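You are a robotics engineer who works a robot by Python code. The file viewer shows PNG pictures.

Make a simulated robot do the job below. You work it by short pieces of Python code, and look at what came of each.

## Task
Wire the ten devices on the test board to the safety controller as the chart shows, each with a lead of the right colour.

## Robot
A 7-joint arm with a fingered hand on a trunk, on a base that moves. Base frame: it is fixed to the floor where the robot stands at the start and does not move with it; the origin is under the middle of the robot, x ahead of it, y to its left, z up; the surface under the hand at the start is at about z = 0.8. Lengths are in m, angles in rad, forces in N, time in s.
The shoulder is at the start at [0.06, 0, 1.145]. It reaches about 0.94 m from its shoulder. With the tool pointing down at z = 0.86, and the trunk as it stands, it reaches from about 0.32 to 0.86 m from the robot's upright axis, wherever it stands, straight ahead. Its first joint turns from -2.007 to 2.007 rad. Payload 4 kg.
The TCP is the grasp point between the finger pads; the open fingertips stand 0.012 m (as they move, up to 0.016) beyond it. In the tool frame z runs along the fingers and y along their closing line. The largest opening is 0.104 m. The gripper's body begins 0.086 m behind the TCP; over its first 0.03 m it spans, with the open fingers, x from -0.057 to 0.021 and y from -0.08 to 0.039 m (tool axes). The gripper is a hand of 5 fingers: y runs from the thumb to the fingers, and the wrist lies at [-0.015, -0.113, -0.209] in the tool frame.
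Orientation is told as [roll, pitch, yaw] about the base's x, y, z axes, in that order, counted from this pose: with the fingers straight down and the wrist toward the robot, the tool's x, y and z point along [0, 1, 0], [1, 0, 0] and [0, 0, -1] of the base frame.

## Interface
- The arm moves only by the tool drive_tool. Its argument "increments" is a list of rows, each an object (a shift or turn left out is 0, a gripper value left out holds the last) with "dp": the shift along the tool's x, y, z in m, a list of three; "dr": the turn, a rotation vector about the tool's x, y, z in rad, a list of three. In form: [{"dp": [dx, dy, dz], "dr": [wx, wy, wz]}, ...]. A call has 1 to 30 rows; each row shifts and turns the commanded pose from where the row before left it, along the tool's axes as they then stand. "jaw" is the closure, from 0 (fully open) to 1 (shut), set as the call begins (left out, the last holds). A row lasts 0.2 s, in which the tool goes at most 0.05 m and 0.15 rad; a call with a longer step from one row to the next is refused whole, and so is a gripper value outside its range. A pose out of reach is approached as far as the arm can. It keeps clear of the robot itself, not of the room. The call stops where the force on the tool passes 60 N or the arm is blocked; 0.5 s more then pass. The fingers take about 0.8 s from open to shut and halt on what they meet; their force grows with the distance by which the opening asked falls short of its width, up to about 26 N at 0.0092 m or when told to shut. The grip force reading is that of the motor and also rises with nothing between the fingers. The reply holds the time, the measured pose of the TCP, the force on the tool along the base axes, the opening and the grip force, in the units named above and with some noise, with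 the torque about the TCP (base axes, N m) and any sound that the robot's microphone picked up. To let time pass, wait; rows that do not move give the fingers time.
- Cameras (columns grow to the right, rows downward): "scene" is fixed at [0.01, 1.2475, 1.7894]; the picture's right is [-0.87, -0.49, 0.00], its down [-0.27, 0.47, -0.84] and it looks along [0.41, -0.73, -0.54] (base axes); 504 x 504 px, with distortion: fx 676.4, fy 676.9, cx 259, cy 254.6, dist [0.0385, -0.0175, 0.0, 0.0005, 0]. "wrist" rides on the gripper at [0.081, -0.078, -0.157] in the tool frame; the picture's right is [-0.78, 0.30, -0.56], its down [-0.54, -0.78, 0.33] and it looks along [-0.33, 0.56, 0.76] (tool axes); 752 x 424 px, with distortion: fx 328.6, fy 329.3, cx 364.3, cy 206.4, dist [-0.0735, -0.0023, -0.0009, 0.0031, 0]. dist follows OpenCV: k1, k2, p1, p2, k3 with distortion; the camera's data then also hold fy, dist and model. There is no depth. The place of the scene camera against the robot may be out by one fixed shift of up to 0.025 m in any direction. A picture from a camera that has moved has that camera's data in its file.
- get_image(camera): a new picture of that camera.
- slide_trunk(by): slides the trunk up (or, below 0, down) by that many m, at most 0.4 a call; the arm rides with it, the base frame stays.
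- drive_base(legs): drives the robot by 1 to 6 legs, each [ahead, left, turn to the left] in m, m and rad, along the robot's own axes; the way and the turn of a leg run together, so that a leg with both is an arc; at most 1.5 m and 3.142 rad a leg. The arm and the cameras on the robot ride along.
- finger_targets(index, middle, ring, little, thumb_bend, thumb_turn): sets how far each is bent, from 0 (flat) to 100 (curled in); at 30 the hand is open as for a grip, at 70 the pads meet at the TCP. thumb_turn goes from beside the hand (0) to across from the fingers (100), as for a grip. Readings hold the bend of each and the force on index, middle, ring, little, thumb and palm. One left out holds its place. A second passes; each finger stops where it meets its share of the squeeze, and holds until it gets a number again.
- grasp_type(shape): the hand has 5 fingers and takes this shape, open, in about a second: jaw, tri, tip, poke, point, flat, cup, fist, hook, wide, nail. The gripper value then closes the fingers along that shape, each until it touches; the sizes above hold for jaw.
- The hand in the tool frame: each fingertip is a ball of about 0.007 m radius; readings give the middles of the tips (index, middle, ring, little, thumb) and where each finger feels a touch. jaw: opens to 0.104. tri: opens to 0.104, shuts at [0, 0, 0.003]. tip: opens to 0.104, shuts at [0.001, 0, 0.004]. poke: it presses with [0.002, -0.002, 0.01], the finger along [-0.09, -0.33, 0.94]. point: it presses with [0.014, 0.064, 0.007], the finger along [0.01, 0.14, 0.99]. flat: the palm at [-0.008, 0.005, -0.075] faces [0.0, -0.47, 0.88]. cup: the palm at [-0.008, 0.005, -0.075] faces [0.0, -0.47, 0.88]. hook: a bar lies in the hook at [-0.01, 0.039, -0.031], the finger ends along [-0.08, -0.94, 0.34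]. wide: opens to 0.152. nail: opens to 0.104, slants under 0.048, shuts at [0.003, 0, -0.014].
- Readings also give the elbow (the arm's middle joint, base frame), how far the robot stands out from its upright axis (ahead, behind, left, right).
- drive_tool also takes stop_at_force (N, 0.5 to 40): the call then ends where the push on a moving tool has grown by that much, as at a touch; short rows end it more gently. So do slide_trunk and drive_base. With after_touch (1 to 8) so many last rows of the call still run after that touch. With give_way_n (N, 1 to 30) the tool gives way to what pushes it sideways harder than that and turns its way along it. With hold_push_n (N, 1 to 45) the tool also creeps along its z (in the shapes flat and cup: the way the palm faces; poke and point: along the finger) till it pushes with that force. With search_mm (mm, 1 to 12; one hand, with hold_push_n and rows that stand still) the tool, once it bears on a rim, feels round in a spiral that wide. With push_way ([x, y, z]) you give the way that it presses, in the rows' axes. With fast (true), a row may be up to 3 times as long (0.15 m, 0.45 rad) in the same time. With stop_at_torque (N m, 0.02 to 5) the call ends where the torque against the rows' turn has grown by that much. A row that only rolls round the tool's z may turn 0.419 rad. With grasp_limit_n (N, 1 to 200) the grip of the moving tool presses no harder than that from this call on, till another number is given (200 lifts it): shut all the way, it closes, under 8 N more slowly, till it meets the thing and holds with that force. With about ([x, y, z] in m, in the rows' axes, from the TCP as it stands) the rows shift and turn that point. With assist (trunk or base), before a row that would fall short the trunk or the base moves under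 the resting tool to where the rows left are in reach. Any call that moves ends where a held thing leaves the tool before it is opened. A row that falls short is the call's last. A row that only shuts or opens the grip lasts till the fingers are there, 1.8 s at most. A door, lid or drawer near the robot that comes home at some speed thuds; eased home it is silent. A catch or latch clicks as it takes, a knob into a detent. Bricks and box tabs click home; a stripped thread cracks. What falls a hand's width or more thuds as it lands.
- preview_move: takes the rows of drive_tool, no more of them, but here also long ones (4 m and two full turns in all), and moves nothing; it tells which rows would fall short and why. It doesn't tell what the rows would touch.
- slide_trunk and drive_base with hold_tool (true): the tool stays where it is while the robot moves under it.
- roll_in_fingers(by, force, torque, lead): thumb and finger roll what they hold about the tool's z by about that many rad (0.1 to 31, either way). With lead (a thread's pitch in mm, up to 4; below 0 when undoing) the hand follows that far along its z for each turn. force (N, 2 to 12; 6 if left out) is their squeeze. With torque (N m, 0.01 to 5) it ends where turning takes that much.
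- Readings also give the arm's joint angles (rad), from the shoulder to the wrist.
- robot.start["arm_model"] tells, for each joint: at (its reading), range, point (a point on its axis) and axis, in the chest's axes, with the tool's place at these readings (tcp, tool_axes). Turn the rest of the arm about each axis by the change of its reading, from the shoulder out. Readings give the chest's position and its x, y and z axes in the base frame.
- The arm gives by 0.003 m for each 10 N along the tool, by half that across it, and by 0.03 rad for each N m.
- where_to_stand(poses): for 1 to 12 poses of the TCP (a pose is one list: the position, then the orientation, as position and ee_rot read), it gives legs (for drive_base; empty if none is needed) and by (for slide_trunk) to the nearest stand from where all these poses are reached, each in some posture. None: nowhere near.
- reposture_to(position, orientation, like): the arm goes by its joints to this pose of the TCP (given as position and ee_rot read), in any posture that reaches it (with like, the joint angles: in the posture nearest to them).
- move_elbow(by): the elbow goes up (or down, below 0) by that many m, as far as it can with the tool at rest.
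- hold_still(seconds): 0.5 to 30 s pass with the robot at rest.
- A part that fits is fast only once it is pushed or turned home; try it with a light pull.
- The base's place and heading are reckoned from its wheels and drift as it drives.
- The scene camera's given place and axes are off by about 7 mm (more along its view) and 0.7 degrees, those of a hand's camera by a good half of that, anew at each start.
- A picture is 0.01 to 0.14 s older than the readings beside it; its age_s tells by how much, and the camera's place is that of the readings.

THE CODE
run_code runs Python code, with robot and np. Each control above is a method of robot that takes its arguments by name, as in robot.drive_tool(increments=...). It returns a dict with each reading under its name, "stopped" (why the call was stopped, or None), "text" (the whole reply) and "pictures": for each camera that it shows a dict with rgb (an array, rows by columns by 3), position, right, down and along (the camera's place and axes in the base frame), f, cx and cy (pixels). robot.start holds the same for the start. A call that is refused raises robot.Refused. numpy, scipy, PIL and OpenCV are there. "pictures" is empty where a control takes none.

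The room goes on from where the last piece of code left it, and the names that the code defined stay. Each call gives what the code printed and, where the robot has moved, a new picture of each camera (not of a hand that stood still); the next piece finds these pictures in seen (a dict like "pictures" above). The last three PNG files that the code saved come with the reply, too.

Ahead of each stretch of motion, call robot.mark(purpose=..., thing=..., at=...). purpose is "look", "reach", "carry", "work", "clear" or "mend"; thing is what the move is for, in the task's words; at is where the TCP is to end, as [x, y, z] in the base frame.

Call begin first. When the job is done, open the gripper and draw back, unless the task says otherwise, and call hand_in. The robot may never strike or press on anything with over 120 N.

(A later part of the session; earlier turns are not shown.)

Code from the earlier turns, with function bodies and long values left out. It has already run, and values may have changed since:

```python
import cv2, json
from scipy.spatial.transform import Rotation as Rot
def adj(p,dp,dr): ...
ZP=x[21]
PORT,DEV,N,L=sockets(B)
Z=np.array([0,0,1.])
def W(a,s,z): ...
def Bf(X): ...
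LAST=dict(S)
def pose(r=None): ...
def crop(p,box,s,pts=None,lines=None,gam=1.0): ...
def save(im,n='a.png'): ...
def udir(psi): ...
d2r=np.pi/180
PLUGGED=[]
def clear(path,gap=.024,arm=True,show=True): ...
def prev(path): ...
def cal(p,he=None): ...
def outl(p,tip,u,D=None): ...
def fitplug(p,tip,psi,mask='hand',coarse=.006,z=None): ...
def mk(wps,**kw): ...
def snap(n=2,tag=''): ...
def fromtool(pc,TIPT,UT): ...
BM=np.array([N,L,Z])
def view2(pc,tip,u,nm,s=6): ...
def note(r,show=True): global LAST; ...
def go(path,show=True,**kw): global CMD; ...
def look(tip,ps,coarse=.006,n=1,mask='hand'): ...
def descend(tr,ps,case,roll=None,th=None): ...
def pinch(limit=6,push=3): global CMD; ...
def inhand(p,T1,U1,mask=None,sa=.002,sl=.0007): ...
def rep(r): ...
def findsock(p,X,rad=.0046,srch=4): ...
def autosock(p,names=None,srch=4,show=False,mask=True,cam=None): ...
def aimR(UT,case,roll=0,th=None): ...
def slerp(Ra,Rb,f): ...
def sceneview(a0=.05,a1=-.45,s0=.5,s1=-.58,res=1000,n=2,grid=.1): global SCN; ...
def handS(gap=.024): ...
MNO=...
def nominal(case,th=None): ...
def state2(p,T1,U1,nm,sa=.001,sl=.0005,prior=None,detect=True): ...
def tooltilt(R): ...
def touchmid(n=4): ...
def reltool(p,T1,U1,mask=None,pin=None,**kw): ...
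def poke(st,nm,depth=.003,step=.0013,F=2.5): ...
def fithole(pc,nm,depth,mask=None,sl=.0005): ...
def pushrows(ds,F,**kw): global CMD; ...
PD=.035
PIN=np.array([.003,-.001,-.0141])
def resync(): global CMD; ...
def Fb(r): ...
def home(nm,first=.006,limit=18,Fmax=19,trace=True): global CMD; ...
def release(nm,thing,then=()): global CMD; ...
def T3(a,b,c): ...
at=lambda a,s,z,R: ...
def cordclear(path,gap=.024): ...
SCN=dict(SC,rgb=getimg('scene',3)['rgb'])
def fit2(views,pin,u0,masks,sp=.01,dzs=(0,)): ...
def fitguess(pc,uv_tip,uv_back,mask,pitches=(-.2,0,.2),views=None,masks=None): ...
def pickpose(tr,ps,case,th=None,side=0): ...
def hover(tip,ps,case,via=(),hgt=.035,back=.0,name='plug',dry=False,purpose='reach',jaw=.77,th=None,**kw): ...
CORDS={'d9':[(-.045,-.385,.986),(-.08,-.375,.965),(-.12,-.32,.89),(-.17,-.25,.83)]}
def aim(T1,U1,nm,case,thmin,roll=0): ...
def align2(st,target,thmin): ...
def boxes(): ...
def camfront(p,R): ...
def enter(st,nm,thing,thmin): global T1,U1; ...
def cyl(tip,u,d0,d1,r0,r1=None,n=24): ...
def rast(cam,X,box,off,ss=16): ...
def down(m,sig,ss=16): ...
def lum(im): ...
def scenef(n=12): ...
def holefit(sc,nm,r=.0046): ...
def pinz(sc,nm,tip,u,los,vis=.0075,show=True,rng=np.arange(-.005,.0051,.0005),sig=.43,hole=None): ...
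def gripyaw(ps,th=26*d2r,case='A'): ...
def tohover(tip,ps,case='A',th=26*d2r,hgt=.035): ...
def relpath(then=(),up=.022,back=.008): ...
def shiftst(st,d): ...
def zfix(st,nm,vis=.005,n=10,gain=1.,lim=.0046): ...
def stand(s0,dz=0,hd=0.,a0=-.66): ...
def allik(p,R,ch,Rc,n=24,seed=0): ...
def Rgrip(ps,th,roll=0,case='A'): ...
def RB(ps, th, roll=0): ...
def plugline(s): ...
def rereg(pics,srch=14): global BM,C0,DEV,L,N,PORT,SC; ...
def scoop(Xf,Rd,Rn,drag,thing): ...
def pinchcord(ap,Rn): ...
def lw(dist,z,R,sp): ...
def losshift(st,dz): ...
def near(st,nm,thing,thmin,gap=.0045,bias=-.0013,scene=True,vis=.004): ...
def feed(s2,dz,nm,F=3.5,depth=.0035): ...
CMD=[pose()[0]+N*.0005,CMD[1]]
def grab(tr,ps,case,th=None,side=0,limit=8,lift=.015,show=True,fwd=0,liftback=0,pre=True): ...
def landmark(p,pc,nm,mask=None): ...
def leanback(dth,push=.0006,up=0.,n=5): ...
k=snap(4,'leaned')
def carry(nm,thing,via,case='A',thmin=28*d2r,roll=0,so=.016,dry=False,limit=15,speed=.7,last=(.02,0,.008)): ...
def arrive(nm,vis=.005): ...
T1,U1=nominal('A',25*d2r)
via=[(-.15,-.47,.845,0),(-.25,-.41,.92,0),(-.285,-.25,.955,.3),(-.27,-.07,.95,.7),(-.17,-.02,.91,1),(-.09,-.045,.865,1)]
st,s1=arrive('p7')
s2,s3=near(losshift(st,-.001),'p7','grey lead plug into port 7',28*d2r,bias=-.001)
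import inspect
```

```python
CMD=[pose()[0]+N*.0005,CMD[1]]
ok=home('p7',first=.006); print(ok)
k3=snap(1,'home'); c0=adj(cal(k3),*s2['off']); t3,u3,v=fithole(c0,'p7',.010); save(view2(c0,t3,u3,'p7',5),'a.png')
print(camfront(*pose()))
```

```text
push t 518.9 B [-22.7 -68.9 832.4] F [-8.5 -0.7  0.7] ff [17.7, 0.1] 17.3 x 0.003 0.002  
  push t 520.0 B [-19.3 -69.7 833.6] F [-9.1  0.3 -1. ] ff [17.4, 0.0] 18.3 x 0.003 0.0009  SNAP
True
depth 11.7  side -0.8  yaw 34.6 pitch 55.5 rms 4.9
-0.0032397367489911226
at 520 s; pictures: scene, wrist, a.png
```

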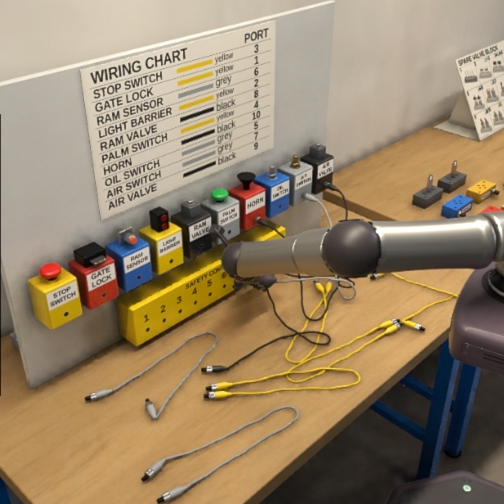

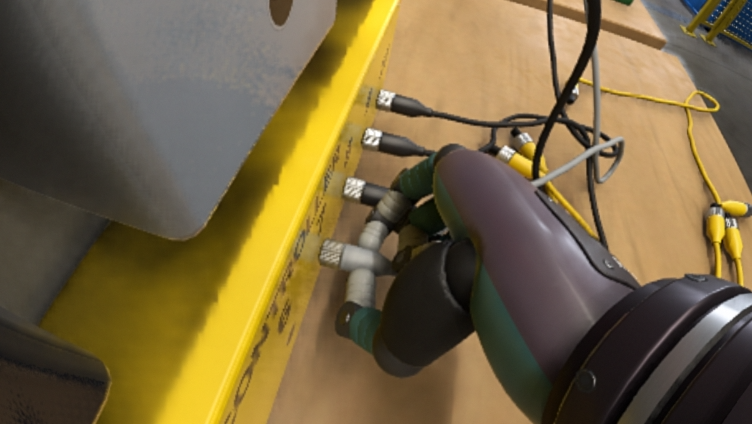

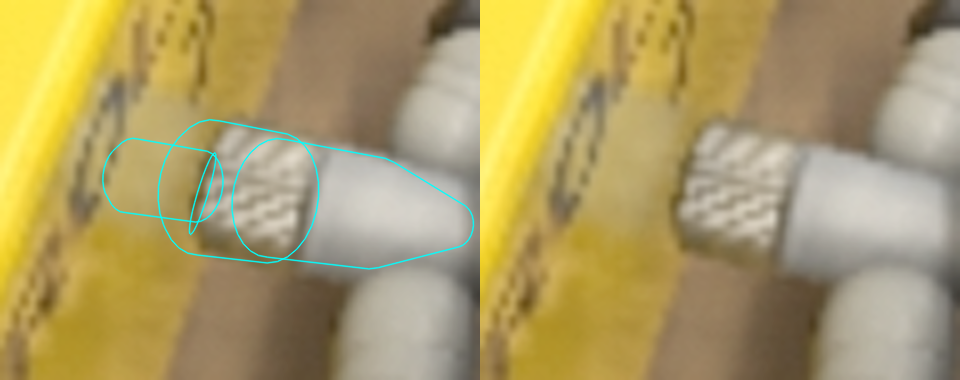

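```python
r=release('p7','grey lead plug in port 7',then=[(W(-.07,-.035,.885),CMD[1],.7)])
print(PLUGGED)
im=sceneview(n=4)
```

```text
unloaded F [ 1.6  1.  -0.6]
t 524.4 B [-72.3 -35.1 884.3] F [ 0.7 -0.1 -1. ] gap 0.0251 ff [0.0, 0.0, 0.0, 0.1, 0.0]  
['p9', 'd9', 'p10', 'd6', 'p8', 'd8', 'p7']
at 524 s; pictures: scene, wrist
```

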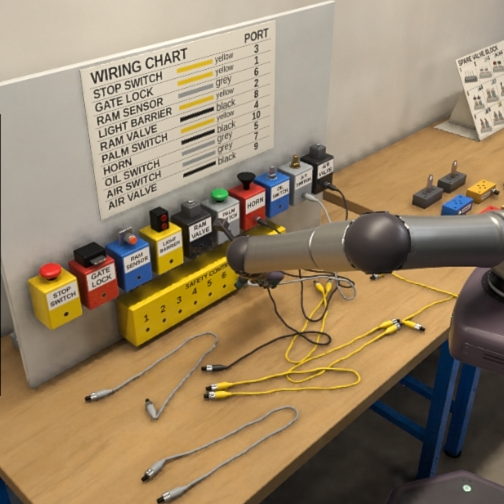

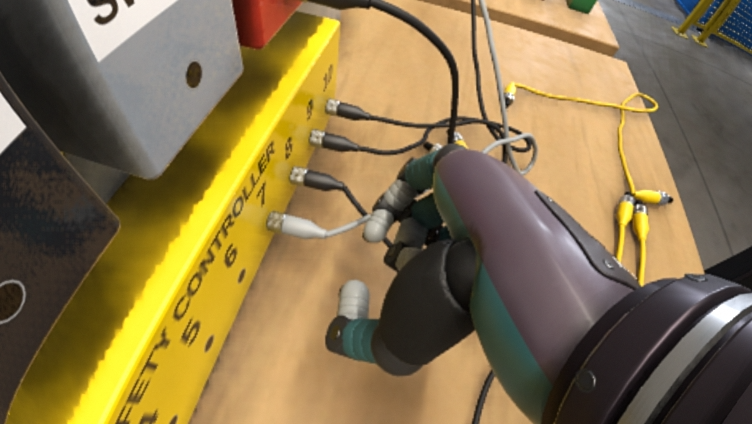

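```python
save(im,'top.png')
print(CORDS if len(str(CORDS))<1500 else type(CORDS))
```

```text
{'d9': [(-0.045, -0.385, 0.986), (-0.075, -0.37, 0.955), (-0.12, -0.32, 0.88), (-0.15, -0.27, 0.82)], 'd6': [(-0.045, -0.128, 0.986), (-0.1, -0.128, 0.925), (-0.16, -0.115, 0.862), (-0.22, -0.09, 0.82)], 'p9': [(-0.045, -0.16, 0.845), (-0.07, -0.165, 0.837), (-0.095, -0.19, 0.822), (-0.12, -0.24, 0.81)], 'd8': [(-0.045, -0.299, 0.986), (-0.085, -0.295, 0.955), (-0.17, -0.275, 0.875), (-0.255, -0.25, 0.81)]}
at 524 s; pictures: top.png
```

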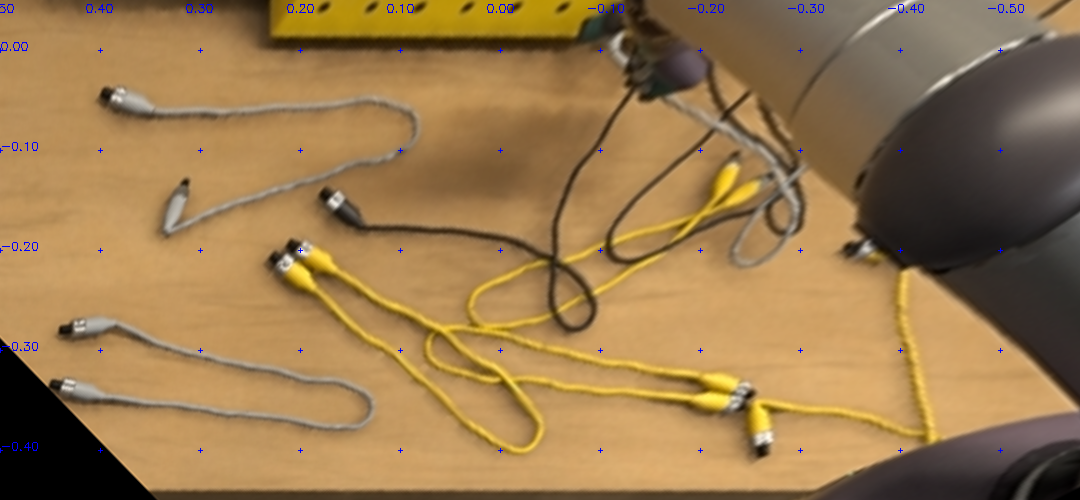

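```python
tipg,psg,rms=fitplug(SCN,W(-.13,.315,ZP),-20*d2r,mask=None,coarse=.003); print(Bf(tipg),psg/d2r,rms)
print(LAST['text'][-900:])
pg,Rg=pickpose(tipg,psg,'A',27*d2r)
robot.mark(purpose='reach',thing='grey lead plug',at=[float(v) for v in pg])
d=L*.276
note(robot.drive_base(legs=[[float(d[0]),float(d[1]),0]])); resync()
print(LAST['text'][-900:])
pk=snap(2,'base'); rereg([pk])
```

```text
[-0.134   0.3174  0.8076] -20.349731145718152 6.026985125673311
t: 524.4
position: [0.6512, 0.1513, 0.8843]
ee_rot: [0.494, -0.002, -1.876]
ft_force: [0.6, -0.3, -1.0]
moment: [0.02, -0.01, -0.02]
finger_gap: 0.0251
grip_force: 0.1
shape: nail
bend: [71.0, 93.0, 95.0, 96.0, 50.0, 100.0]
finger forces: [0.0, 0.0, 0.0, 0.1, 0.0, 0.0]
fingertips: [[0.0017, 0.0198, -0.0131], [-0.008, -0.0039, -0.0472], [-0.0251, -0.0079, -0.0546], [-0.0364, -0.0094, -0.0624], [0.0019, -0.0211, -0.0146]]
joint angles: [-0.956, 1.337, -1.009, 1.426, 0.272, 0.833, 2.314]
elbow: [0.2849, 0.3842, 1.235]
joints allow a turn about the tool's z of: [1.571, -1.92]
trunk travel left (down, up): [-0.729, 0.261]
robot x, y, heading: [0.0285, 0.1035, 0.006]
stands out: [0.642, 0.276, 0.358, 0.276]
chest position: [0.0292, 0.1086, 1.1491]
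chest axes: [[1.0, 0.0008, -0.0016], [-0.0008, 1.0, -0.0018], [0.0016, 0.0018, 1.0]]
t 526.7 B [-71.  232.7 884.3] F [-0.6  0.3  0. ] gap 0.0251 ff [0.0, 0.0, 0.1, 0.0, 0.1]  
t: 526.7
position: [0.7203, 0.41, 0.8843]
ee_rot: [0.493, -0.001, -1.882]
ft_force: [-0.5, 0.4, 0.0]
moment: [-0.03, 0.04, -0.01]
finger_gap: 0.0251
grip_force: 0.0
shape: nail
bend: [71.0, 93.0, 95.0, 96.0, 50.0, 100.0]
finger forces: [0.0, 0.0, 0.1, 0.0, 0.1, 0.0]
fingertips: [[0.0017, 0.0198, -0.0131], [-0.008, -0.0039, -0.0472], [-0.0251, -0.0079, -0.0546], [-0.0364, -0.0094, -0.0624], [0.0019, -0.0211, -0.0146]]
joint angles: [-0.956, 1.337, -1.009, 1.426, 0.272, 0.834, 2.314]
elbow: [0.355, 0.6455, 1.2297]
trunk travel left (down, up): [-0.729, 0.261]
robot x, y, heading: [0.0967, 0.3685, -0.01]
stands out: [0.642, 0.276, 0.358, 0.276]
chest position: [0.0979, 0.3707, 1.1492]
chest axes: [[1.0, -0.0051, -0.0017], [0.0051, 1.0, -0.0019], [0.0017, 0.0019, 1.0]]
base p1 [-0.1  0.1] q0.98 s1.00| p2 [ 0.  -0.4] q0.98 s1.01| p3 [ 0.1 -0. ] q0.98 s1.00| p4 [ 0.3 -0.8] q0.97 s1.03| p5 [ 0.3 -0.6] q0.94 s0.97| p6(x) [ 0.4 -0.5] q0.92 s0.88| d2 [ 0.1 -0.8] q0.93 s0.98| 
room shift [-0.9  0.8  0. ] yaw -0.5 mrad; nuisance [ 0.  -0.  -0.6  2.1  2.2  0. ] cost 5.8
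at 527 s; pictures: scene, wrist
```

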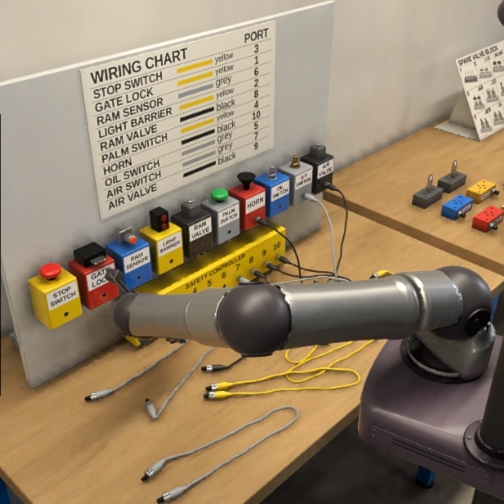

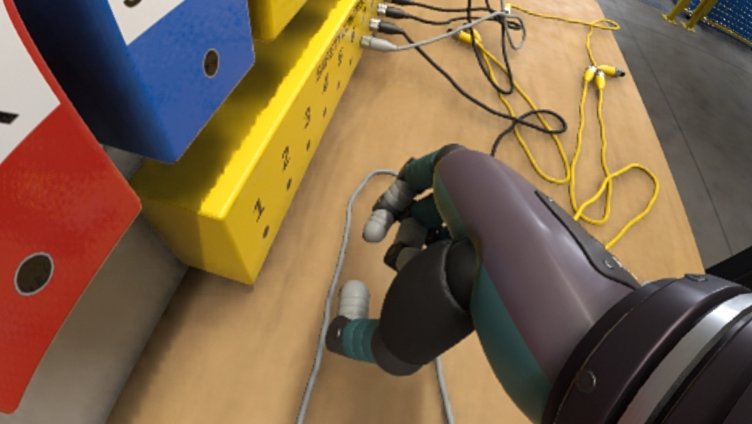

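```python
print(Bf(LAST['chest position']))
sceneview(n=4)
tipg,psg,rms=fitplug(SCN,W(-.134,.3174,ZP),-20*d2r,mask=None,coarse=0); print(Bf(tipg),psg/d2r,rms)
hover(tipg,psg,'A',th=28*d2r,dry=True,jaw=.78)
save(sceneview(0,-.25,.45,.1,res=2500,n=4,grid=.05),'top.png')
```

```text
[-0.6622  0.0356  1.1492]
[-0.1339  0.3175  0.8076] -19.95988200062582 5.456626757162125
rows 7 near(d,row,sphere/52): {} ik 0.0 q [-0.93  1.33 -0.62  1.17 -0.01  1.22  2.94]
   cords {}
preview: every row is in reach
fingertips at the last pose, as now bent (base frame): [[0.64, 0.51, 0.841], [0.633, 0.544, 0.867], [0.62, 0.558, 0.866], [0.61, 0.566, 0.867], [0.662, 0.545, 0.843]]
at 527 s; pictures: scene, wrist, top.png
```

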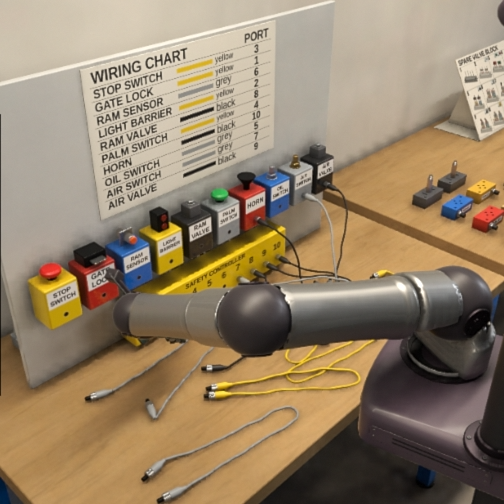

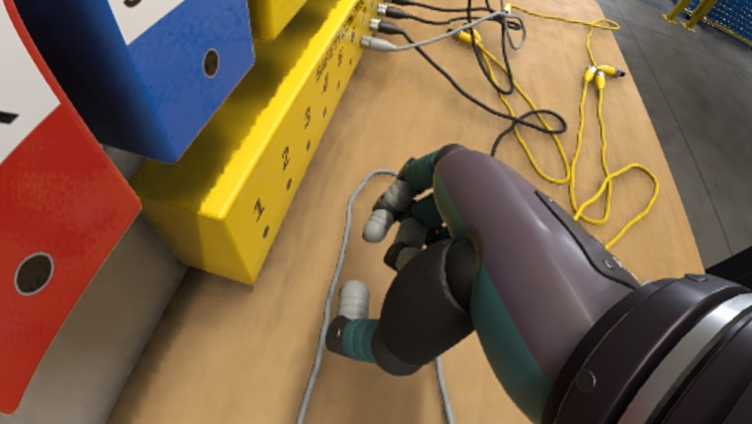

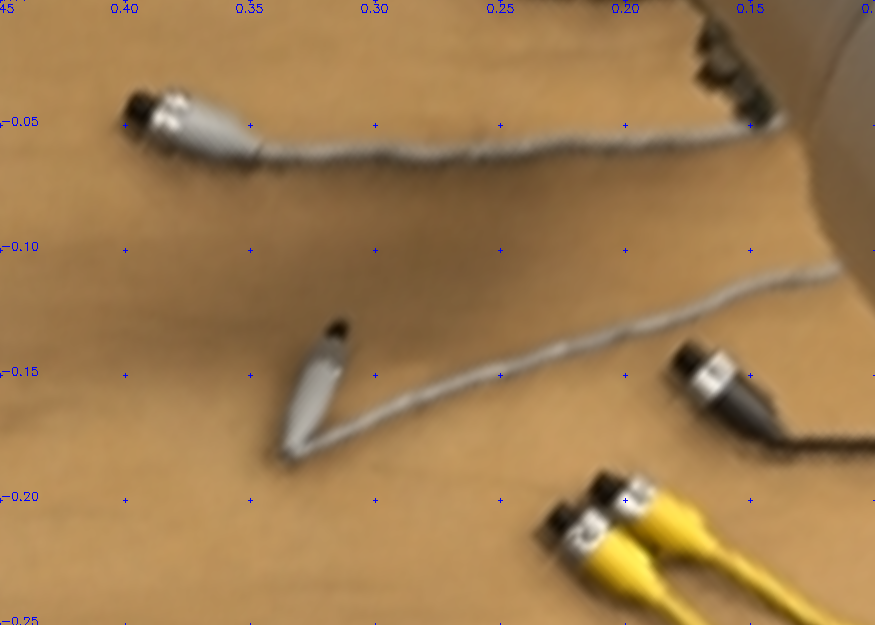

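```python
hover(tipg,psg,'A',th=28*d2r,jaw=.78,back=-.012,name='grey lead plug')
p,pc,tip,ps,tr=look(tipg,psg,coarse=.003,mask=MNO)
print(Bf(tr))
save(crop(pc,(260,160,460,330),4,None,outl(pc,tip,udir(ps)),.8),'a.png')
```

```text
rows 7 near(d,row,sphere/52): {} ik 0.0 q [-0.9   1.34 -0.62  1.15 -0.01  1.22  2.92]
   cords {}
t 528.8 B [-152.7  320.9  829.1] F [-0.3 -1.1  0.7] gap 0.0226 ff [0.1, 0.0, 0.0, 0.1, 0.0]  
pnp 3 shift [ 0.39 -0.84  0.65] turn [ 0.3 -0.7 -1. ] rms px 0.06
plug [-0.1348  0.3171  0.8076] -19.5 5.4
[-0.1352  0.3178  0.807 ]
at 529 s; pictures: scene, wrist, a.png
```

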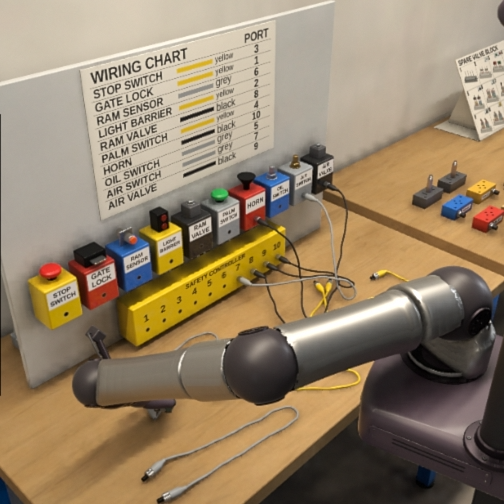

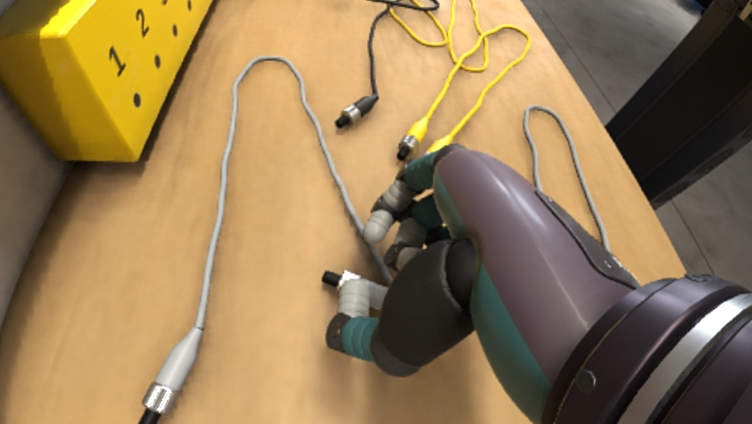

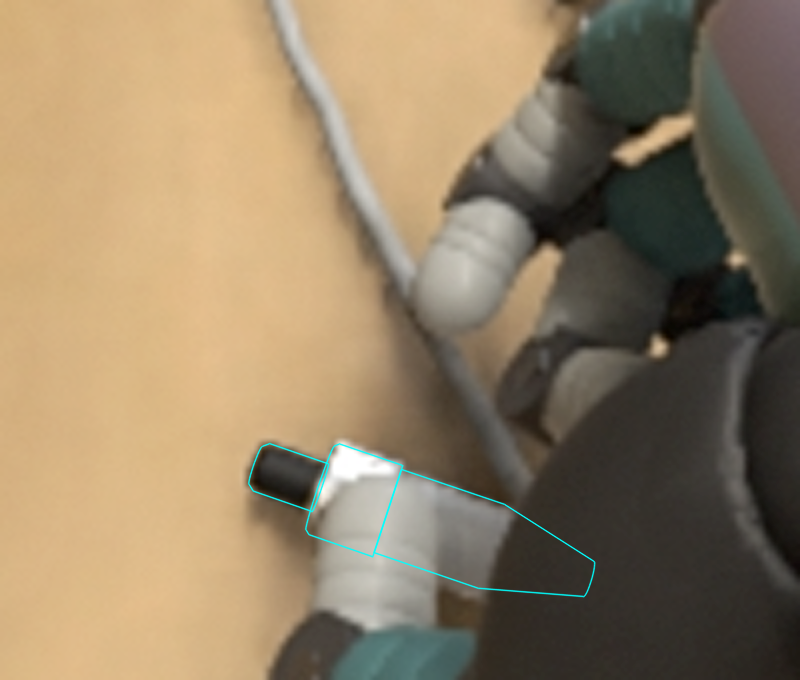

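```python
T1,U1=grab(tr,ps,'A',th=28*d2r,fwd=.02)
```

```text
t 532.3 B [-164.4  327.5  795. ] F [ 0.7 -0.4  0.3] gap 0.0232 ff [0.1, 0.1, 0.1, 0.0, 0.0]  STOP stopped in row 2: the force on the tool changed by as much as was aske
   before [ 1.  -0.1  1.8] ball heights [808.2 809.6] err [0.3 0.3 1.5]
t 533.8 B [-164.2  327.2  795.5] F [-0.3 -0.1  1.5] gap 0.0111 ff [6.2, 0.0, 0.0, 0.0, 7.3]  touch [(0, [5.8, 8.2, -10.2]), (4, [0.4, -9.2, -15.9])] 
      tips [  3.7  11.6 -13.1   2.1 -13.8 -16.1]
t 535.7 B [-163.4  328.4  810. ] F [-0.3  0.2 -0.5] gap 0.0098 ff [9.3, 0.0, 0.0, 0.0, 9.1]  touch [(0, [4.3, 6.6, -11.8]), (4, [1.3, -8.1, -16.1])] 
      tips [  3.7  11.6 -13.1   2.1 -13.8 -16.1]
in hand: pin [  3.7   0.4 -13.6] yaw 12.7 tilt 43.7 rms 8.2
at 536 s; pictures: scene, wrist, g.png
```

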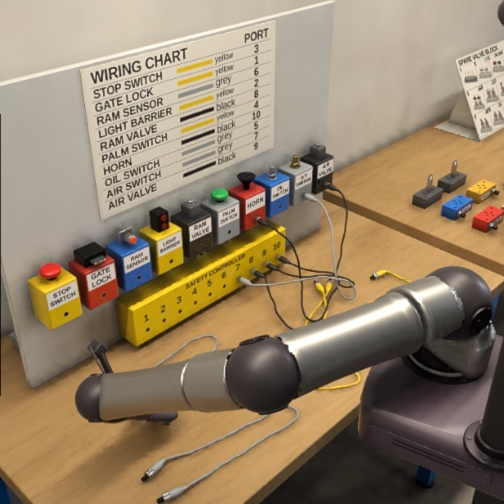

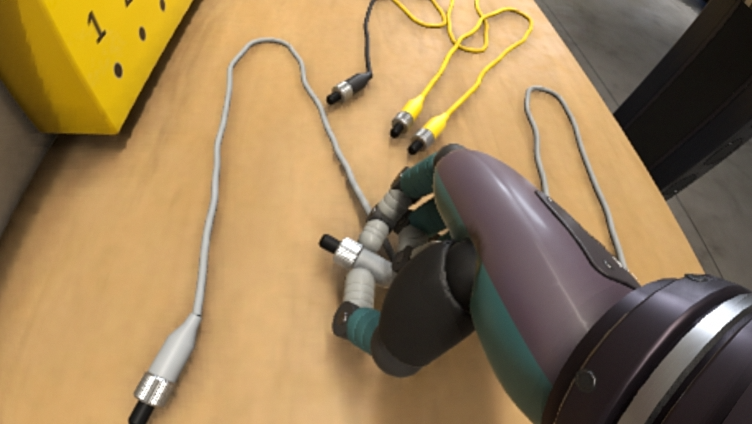

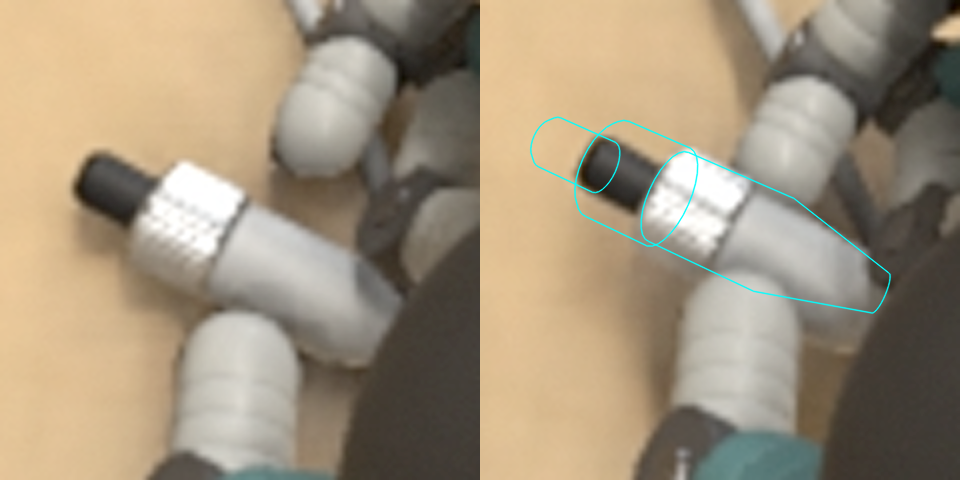

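```python
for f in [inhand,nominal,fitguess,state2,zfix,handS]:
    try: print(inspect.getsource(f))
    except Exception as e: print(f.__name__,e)
print(PIN,PD)
pk=snap(3,'lift')
Tn,Un=nominal('A',28*d2r)
for yaw in (8,15):
    U0=Rot.from_rotvec([-np.sin(28*d2r)*yaw*d2r,0,np.cos(28*d2r)*yaw*d2r]).as_matrix()@Un
    T0=PIN+U0*.027
    Ta,Ua=inhand(pk,T0,U0,sa=.004); print(Ta,Ua)
pc=cal(pk); save(crop(pc,(295,200,415,320),6,None,outl(pc,*fromtool(pc,Ta,Ua)),.7),'g.png')
```

```text
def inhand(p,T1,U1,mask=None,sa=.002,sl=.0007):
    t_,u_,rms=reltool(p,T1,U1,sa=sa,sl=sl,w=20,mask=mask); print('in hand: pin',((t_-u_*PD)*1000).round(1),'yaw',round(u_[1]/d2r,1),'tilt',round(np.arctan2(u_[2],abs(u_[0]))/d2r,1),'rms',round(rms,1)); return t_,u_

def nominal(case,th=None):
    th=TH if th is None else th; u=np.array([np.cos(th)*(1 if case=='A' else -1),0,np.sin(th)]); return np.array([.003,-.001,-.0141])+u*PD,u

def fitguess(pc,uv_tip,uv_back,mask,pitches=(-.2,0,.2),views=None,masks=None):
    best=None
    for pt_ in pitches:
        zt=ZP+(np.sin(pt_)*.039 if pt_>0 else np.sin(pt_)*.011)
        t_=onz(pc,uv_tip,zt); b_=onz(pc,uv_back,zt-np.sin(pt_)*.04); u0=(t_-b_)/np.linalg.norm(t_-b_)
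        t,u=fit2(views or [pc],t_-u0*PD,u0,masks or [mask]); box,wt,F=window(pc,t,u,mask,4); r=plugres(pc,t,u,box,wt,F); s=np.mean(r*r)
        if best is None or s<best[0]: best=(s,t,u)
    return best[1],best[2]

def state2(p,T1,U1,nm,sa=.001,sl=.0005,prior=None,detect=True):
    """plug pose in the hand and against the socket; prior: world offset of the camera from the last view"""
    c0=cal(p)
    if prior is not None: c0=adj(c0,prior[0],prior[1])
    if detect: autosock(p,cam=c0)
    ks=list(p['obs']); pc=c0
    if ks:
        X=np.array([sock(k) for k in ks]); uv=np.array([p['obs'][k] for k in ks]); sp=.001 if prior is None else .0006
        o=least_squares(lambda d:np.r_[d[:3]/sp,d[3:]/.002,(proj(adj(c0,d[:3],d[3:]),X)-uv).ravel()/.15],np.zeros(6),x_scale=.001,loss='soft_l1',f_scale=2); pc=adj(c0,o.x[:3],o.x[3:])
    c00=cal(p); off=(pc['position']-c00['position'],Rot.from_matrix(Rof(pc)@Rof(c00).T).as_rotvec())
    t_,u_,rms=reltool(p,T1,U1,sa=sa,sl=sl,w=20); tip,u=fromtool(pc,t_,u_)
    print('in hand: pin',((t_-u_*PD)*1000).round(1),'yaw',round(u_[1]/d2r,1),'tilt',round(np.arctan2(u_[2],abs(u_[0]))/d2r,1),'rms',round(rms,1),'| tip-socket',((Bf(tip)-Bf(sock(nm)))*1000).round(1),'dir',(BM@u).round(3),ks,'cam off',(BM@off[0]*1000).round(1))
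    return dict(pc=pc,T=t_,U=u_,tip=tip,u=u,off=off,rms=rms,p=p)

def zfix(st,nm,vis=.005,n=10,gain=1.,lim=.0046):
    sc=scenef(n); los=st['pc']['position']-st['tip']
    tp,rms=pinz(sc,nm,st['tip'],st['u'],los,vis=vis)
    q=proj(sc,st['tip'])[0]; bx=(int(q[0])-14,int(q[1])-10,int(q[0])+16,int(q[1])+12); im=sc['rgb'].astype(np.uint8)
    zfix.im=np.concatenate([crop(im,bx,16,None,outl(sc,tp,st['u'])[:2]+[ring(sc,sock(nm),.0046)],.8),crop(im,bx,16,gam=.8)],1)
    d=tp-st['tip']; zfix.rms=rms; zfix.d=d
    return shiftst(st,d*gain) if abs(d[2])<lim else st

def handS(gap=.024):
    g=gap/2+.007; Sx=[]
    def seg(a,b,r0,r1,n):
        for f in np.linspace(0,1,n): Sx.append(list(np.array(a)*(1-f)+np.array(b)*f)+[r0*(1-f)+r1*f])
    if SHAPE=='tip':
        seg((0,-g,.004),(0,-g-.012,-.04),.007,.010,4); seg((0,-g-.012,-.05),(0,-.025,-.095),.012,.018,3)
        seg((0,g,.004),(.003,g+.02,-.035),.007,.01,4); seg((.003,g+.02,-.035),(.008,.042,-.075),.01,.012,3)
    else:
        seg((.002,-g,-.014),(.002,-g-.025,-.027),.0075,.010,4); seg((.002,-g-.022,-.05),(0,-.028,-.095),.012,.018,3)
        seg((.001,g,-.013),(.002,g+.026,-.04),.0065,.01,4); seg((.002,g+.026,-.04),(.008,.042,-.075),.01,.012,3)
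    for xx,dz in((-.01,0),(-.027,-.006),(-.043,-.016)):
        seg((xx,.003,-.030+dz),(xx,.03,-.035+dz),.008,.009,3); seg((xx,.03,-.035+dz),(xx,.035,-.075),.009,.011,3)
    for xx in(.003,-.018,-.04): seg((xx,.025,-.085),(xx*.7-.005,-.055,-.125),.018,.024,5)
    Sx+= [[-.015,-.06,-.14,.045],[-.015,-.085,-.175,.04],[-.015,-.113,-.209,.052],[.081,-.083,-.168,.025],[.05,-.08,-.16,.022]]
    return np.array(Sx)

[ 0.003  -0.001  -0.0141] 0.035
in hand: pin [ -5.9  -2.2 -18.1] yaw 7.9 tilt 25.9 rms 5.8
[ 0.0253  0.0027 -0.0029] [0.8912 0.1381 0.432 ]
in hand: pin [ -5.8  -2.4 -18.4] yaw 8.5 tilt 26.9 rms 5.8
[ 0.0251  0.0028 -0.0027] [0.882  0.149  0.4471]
at 536 s; pictures: g.png
```

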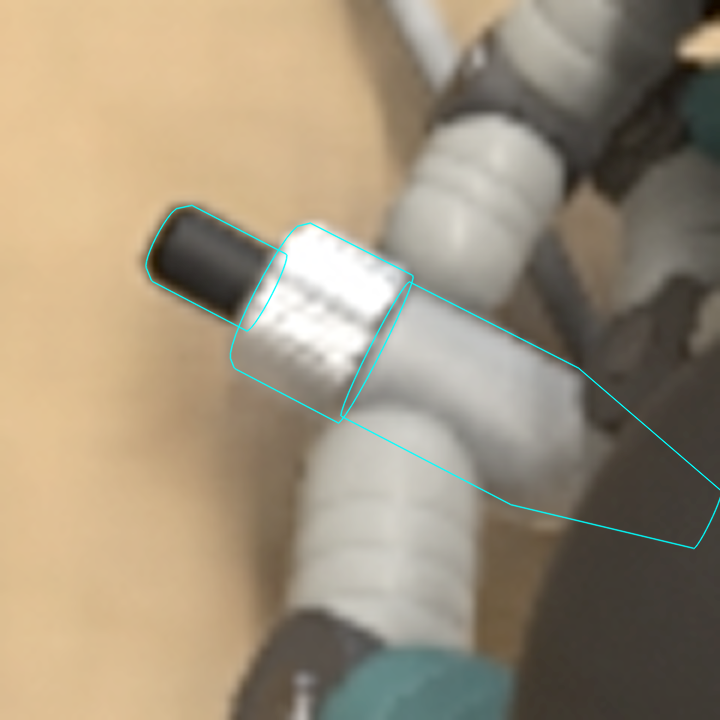

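```python
T1,U1=Ta,Ua
for th in (28,29,30,31):
    pi_,Ri=aim(T1,U1,'p6','A',th*d2r,0)
    print(th,'lean',tooltilt(Ri)/d2r,'camfront',camfront(pi_+N*.0108,Ri)*1000,BM@(Ri@U1))
    clear([(pi_+N*.0108,Ri)],.011,arm=False)
path=carry('p6','grey lead plug',via=[(-.12,.24,.87,.4),(-.09,.06,.875,.9)],thmin=29.5*d2r,dry=True)
```

```text
28 lean 27.995682221458278 camfront -8.53346405085963 [ 0.9997 -0.      0.0252]
rows 0 near(d,row,sphere/52): {'ctrl': (0.007, 0, 7), 'dev': (0.006, 0, 50), 'knobs': (0.029, 0, 50), 'p7': (-0.003, 0, 22)} ik 0 q [-1.07  1.51 -0.94  1.16  0.38  1.24  2.74]
29 lean 28.99262332735341 camfront -11.452673755268146 [ 0.9991 -0.      0.0426]
rows 0 near(d,row,sphere/52): {'ctrl': (0.007, 0, 7), 'dev': (0.009, 0, 50), 'p7': (-0.004, 0, 22)} ik 0 q [-1.07  1.51 -0.94  1.16  0.38  1.24  2.74]
30 lean 29.989504773831438 camfront -14.365105079684314 [ 0.9982 -0.      0.0601]
rows 0 near(d,row,sphere/52): {'ctrl': (0.007, 0, 7), 'dev': (0.012, 0, 50), 'p7': (-0.004, 0, 22)} ik 0 q [-1.07  1.51 -0.94  1.16  0.38  1.24  2.74]
31 lean 30.986322852990714 camfront -17.269870869313348 [ 0.997  -0.      0.0775]
rows 0 near(d,row,sphere/52): {'ctrl': (0.007, 0, 7), 'dev': (0.015, 0, 50), 'p7': (-0.004, 0, 22)} ik 0 q [-1.07  1.51 -0.94  1.16  0.38  1.24  2.74]
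rows 20 near(d,row,sphere/52): {'ctrl': (0.007, 20, 7), 'dev': (0.01, 20, 50), 'table': (0.015, 0, 7), 'p7': (-0.004, 20, 22)} ik 0.0 q [-0.37  1.3  -0.79  1.61 -0.2   0.07  2.26]
   cords {}
preview: every row is in reach
fingertips at the last pose, as now bent (base frame): [[0.68, 0.143, 0.845], [0.649, 0.161, 0.879], [0.632, 0.166, 0.876], [0.619, 0.167, 0.875], [0.68, 0.169, 0.847]]
at 536 s; pictures: scene, wrist
```

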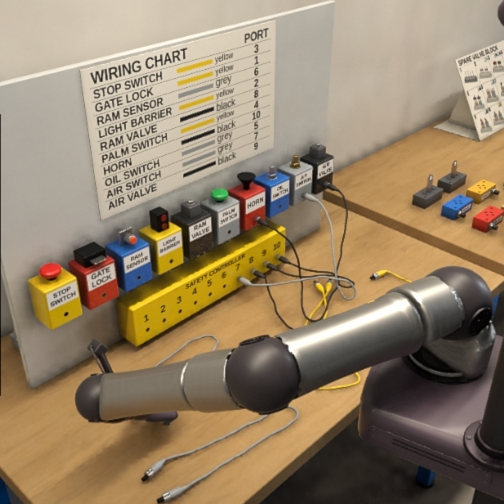

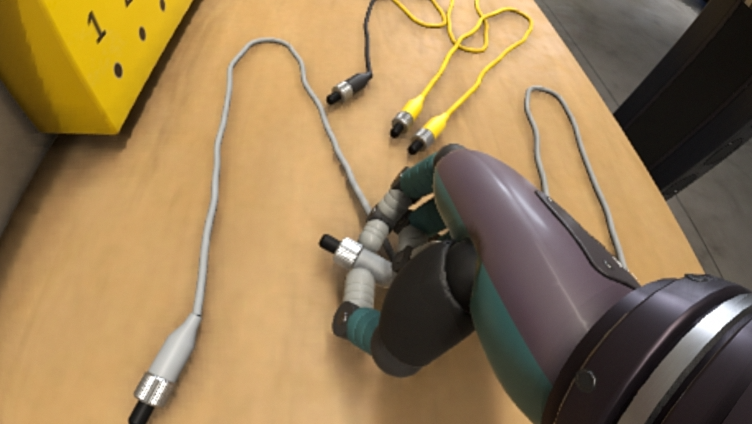

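```python
r=carry('p6','grey lead plug to port 6',via=[(-.105,.27,.85,.6),(-.065,.15,.86,1.),(-.06,.03,.855,1.)],thmin=28*d2r,roll=-3*d2r,last=(.012,.004,.004))
st,s1=arrive('p6')
```

```text
rows 19 near(d,row,sphere/52): {'ctrl': (0.007, 19, 7), 'dev': (0.006, 19, 50), 'table': (0.015, 0, 7), 'p7': (-0.002, 19, 22)} ik 0.0 q [-0.39  1.32 -0.81  1.59 -0.25  0.13  2.29]
   cords {}
t 539.8 B [-37.6 -25.  832.1] F [0.5 0.2 0.4] gap 0.0083 ff [13.4, 0.0, 0.1, 0.1, 13.1]  touch [(0, [5.6, 7.0, -12.3]), (4, [3.0, -8.4, -15.2])] 
      tips [  4.6  10.9 -12.8   4.  -13.3 -15.7]
in hand: pin [ -4.2  -2.1 -17.4] yaw 4.6 tilt 22.8 rms 7.9 | tip-socket [-13.6   1.8   3.9] dir [0.993 0.072 0.091] ['p4', 'p5', 'p6'] cam off [ 1.5  0.6 -0.7]
scene: shift -5.0 tip-socket [-12.3  -0.8  -1.1] rms [12.2 12.2 12.3]
at 540 s; pictures: scene, wrist, a.png
```

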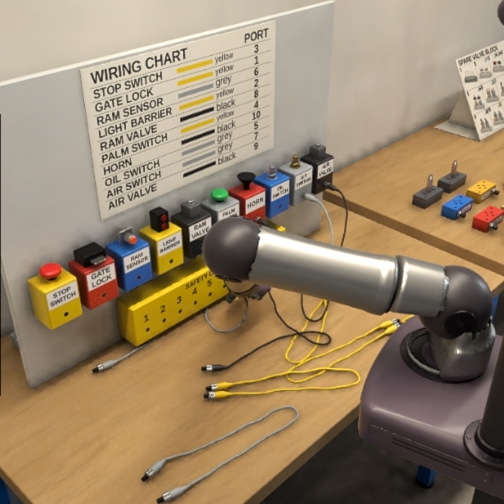

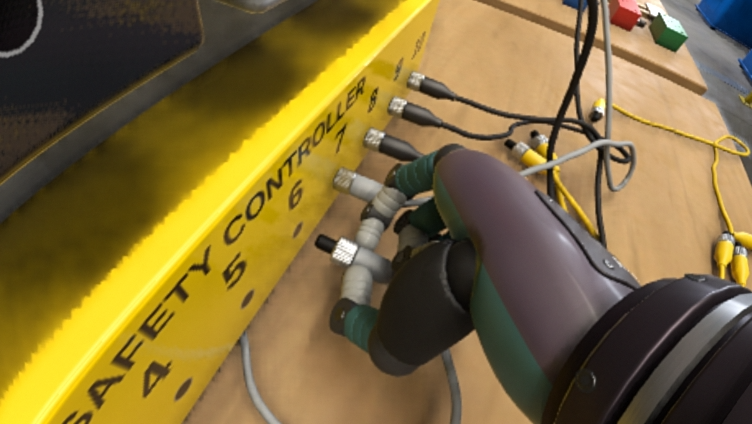

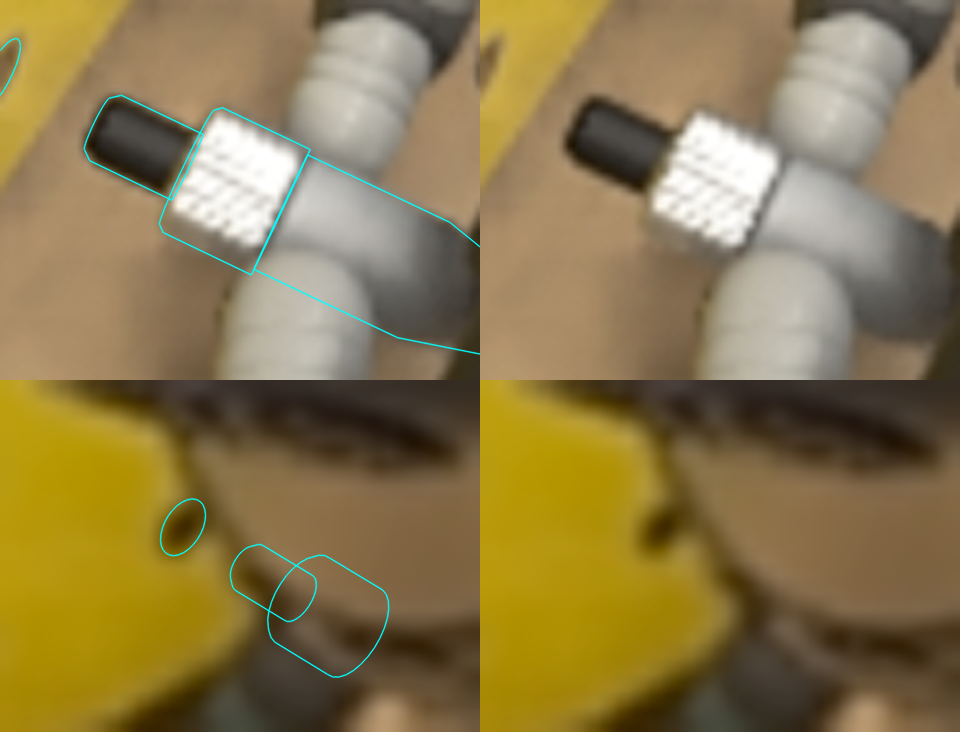

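```python
s2,s3=near(losshift(st,-.001),'p6','grey lead plug into port 6',28.2*d2r,bias=-.001)
```

```text
camfront at home -7.5 lean 28.2
in hand: pin [ -4.4  -2.  -17. ] yaw 4.6 tilt 21.2 rms 7.7 | tip-socket [-4.8  0.6  1.3] dir [0.992 0.022 0.121] ['p5', 'p6'] cam off [ 0.6  0.4 -0.1]
biased [-4.6  0.   0.3] [0.996 0.007 0.092]
scene: shift -3.3 tip-socket [-3.8 -1.7 -3.1] rms [14.5 14.3 14.2 14.4]
at 541 s; pictures: scene, wrist, a.png
```

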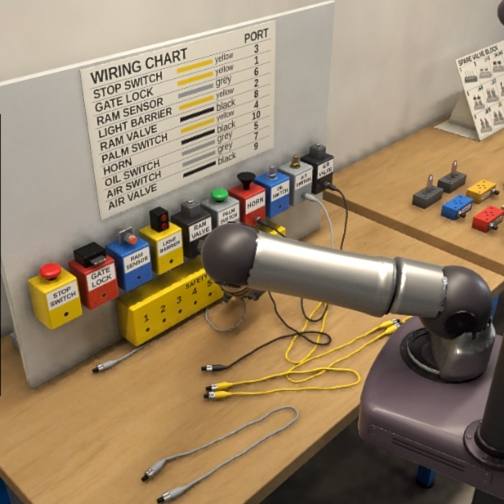

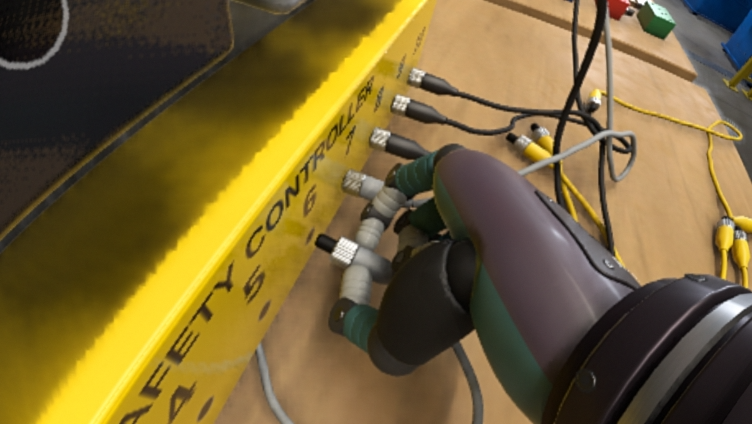

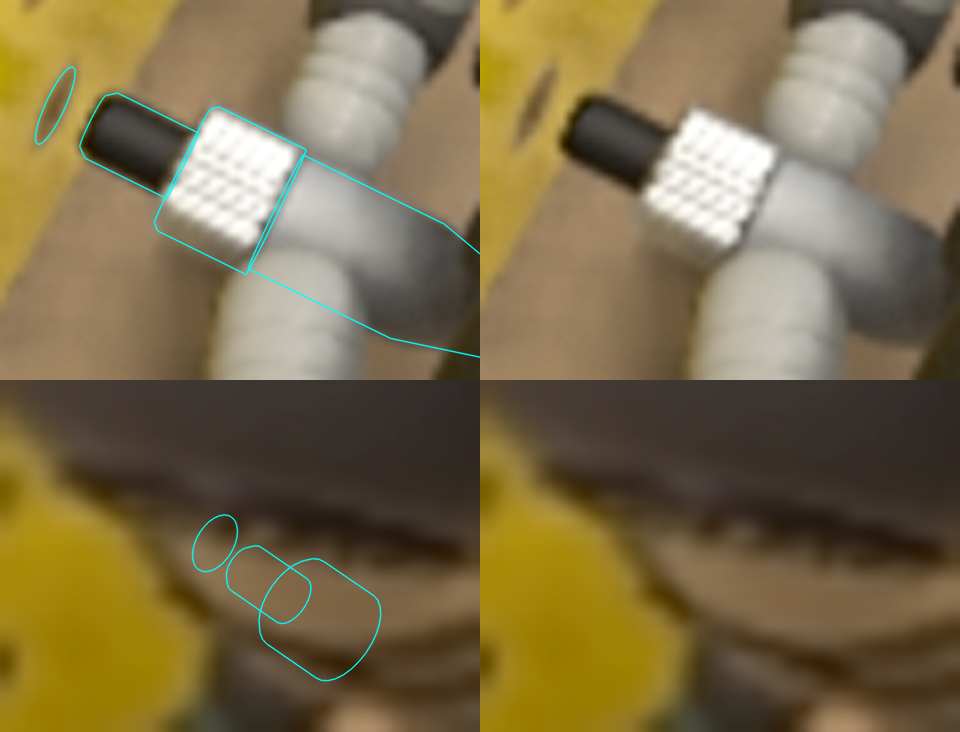

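```python
r,v=feed(s2,-.001,'p6')
```

```text
tip-socket [-4.6  0.   0.3]
t 542.7 B [-23.5 -26.5 829.1] F [-0.4 -0.5  0.8] gap 0.0083 ff [15.0, 0.0, 0.0, 0.1, 14.2]  touch [(0, [5.2, 7.3, -11.1]), (4, [3.5, -7.8, -15.0])] STOP stopped in row 6: the force on the tool changed by as much as was aske
   off by [-2.8 -1.6  0.3] mm 0.004 rad q [-0.459, 1.358, -0.881, 1.627, 0.208, 0.148, 1.944]
rigid [0.1 0.4 0. ]
depth 0.2  side -0.3  yaw 7.4 pitch 3.7 rms 8.6
at 543 s; pictures: scene, wrist, a.png
```

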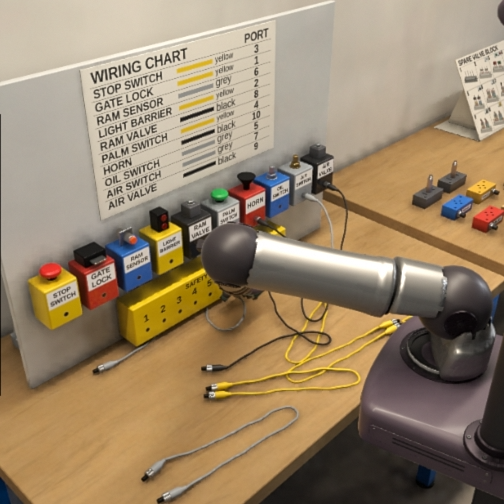

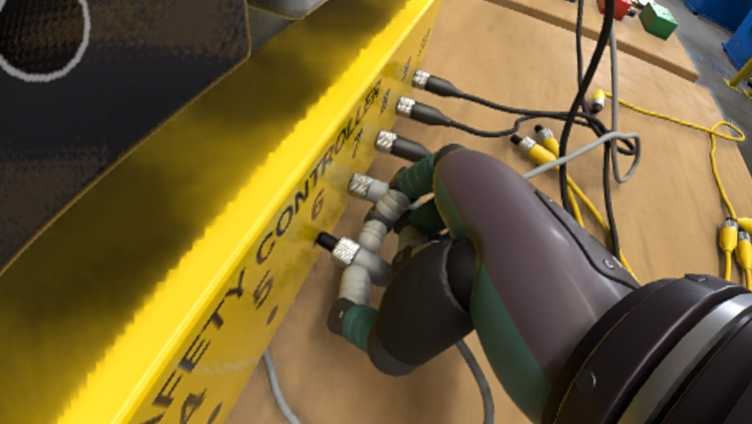

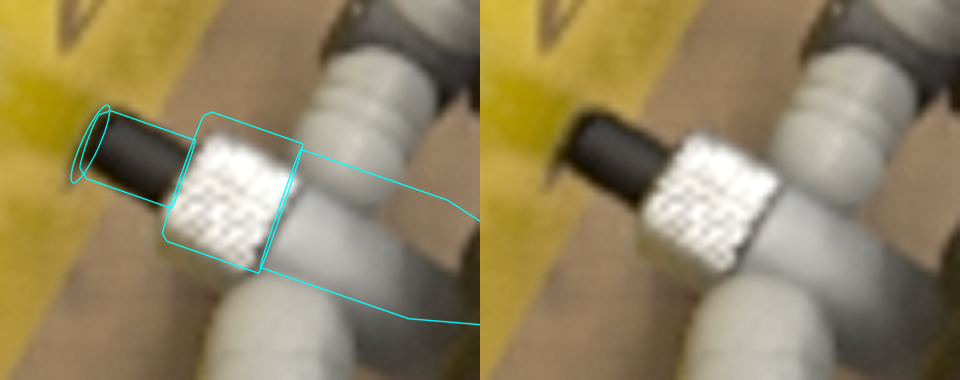

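```python
k=snap(3,'rim'); s4=state2(k,s2['T'],s2['U'],'p6',prior=s2['off'],detect=False)
s5=zfix(s4,'p6',vis=.004)
save(np.concatenate([view2(s4['pc'],s4['tip'],s4['u'],'p6',5),zfix.im],0),'a.png')
print(LAST['fingertips'],LAST['finger forces'])
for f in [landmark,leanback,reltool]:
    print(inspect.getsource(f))
```

```text
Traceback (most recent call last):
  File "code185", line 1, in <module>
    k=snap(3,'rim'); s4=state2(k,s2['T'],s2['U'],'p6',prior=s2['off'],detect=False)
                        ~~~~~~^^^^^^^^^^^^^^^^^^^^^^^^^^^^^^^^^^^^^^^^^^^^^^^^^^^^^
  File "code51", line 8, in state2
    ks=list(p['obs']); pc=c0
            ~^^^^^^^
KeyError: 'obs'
at 543 s; pictures: none, as the robot has not moved
```

```python
k['obs']={}; s4=state2(k,s2['T'],s2['U'],'p6',prior=s2['off'],detect=False)
s5=zfix(s4,'p6',vis=.004)
save(np.concatenate([view2(s4['pc'],s4['tip'],s4['u'],'p6',5),zfix.im],0),'a.png')
print(LAST['fingertips'],LAST['finger forces'])
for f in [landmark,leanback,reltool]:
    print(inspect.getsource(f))
```

```text
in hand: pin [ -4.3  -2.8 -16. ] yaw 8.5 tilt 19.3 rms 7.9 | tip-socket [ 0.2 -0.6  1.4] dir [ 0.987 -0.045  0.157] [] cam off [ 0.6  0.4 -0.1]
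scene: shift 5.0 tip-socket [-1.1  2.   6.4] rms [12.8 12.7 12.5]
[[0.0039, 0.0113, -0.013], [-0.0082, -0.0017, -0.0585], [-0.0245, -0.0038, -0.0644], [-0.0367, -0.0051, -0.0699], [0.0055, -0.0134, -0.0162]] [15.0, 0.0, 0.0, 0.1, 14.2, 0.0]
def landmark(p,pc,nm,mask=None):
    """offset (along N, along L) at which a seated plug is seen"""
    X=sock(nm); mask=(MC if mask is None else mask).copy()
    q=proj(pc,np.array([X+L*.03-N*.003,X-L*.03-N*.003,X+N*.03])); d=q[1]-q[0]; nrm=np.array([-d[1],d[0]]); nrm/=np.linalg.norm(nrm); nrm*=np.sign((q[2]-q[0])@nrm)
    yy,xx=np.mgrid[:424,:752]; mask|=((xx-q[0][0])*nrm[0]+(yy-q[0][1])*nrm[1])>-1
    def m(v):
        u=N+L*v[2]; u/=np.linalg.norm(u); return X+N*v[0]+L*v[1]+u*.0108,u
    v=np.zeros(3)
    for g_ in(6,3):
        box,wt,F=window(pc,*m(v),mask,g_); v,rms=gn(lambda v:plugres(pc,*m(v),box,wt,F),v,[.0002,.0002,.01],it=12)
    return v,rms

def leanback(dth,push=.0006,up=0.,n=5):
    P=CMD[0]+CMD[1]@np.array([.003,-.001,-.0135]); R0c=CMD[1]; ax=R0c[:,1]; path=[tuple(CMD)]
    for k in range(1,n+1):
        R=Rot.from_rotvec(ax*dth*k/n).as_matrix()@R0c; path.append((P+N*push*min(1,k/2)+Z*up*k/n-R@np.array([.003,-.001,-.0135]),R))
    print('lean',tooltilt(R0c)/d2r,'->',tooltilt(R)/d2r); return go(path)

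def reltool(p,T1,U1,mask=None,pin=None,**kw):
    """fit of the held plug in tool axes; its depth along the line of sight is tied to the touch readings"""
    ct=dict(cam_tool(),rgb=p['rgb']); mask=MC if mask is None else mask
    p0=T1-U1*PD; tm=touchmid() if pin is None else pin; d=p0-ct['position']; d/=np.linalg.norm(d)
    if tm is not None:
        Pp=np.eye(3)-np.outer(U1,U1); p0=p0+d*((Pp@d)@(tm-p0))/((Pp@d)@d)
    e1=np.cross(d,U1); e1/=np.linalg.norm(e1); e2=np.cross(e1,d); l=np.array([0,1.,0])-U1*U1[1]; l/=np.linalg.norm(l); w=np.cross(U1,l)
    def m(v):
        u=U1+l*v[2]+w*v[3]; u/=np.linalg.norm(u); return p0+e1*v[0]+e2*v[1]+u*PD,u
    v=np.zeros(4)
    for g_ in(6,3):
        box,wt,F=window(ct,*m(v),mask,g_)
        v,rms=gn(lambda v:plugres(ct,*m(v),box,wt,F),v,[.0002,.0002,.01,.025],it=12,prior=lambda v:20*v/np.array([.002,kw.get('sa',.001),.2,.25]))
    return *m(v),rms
at 543 s; pictures: a.png
```

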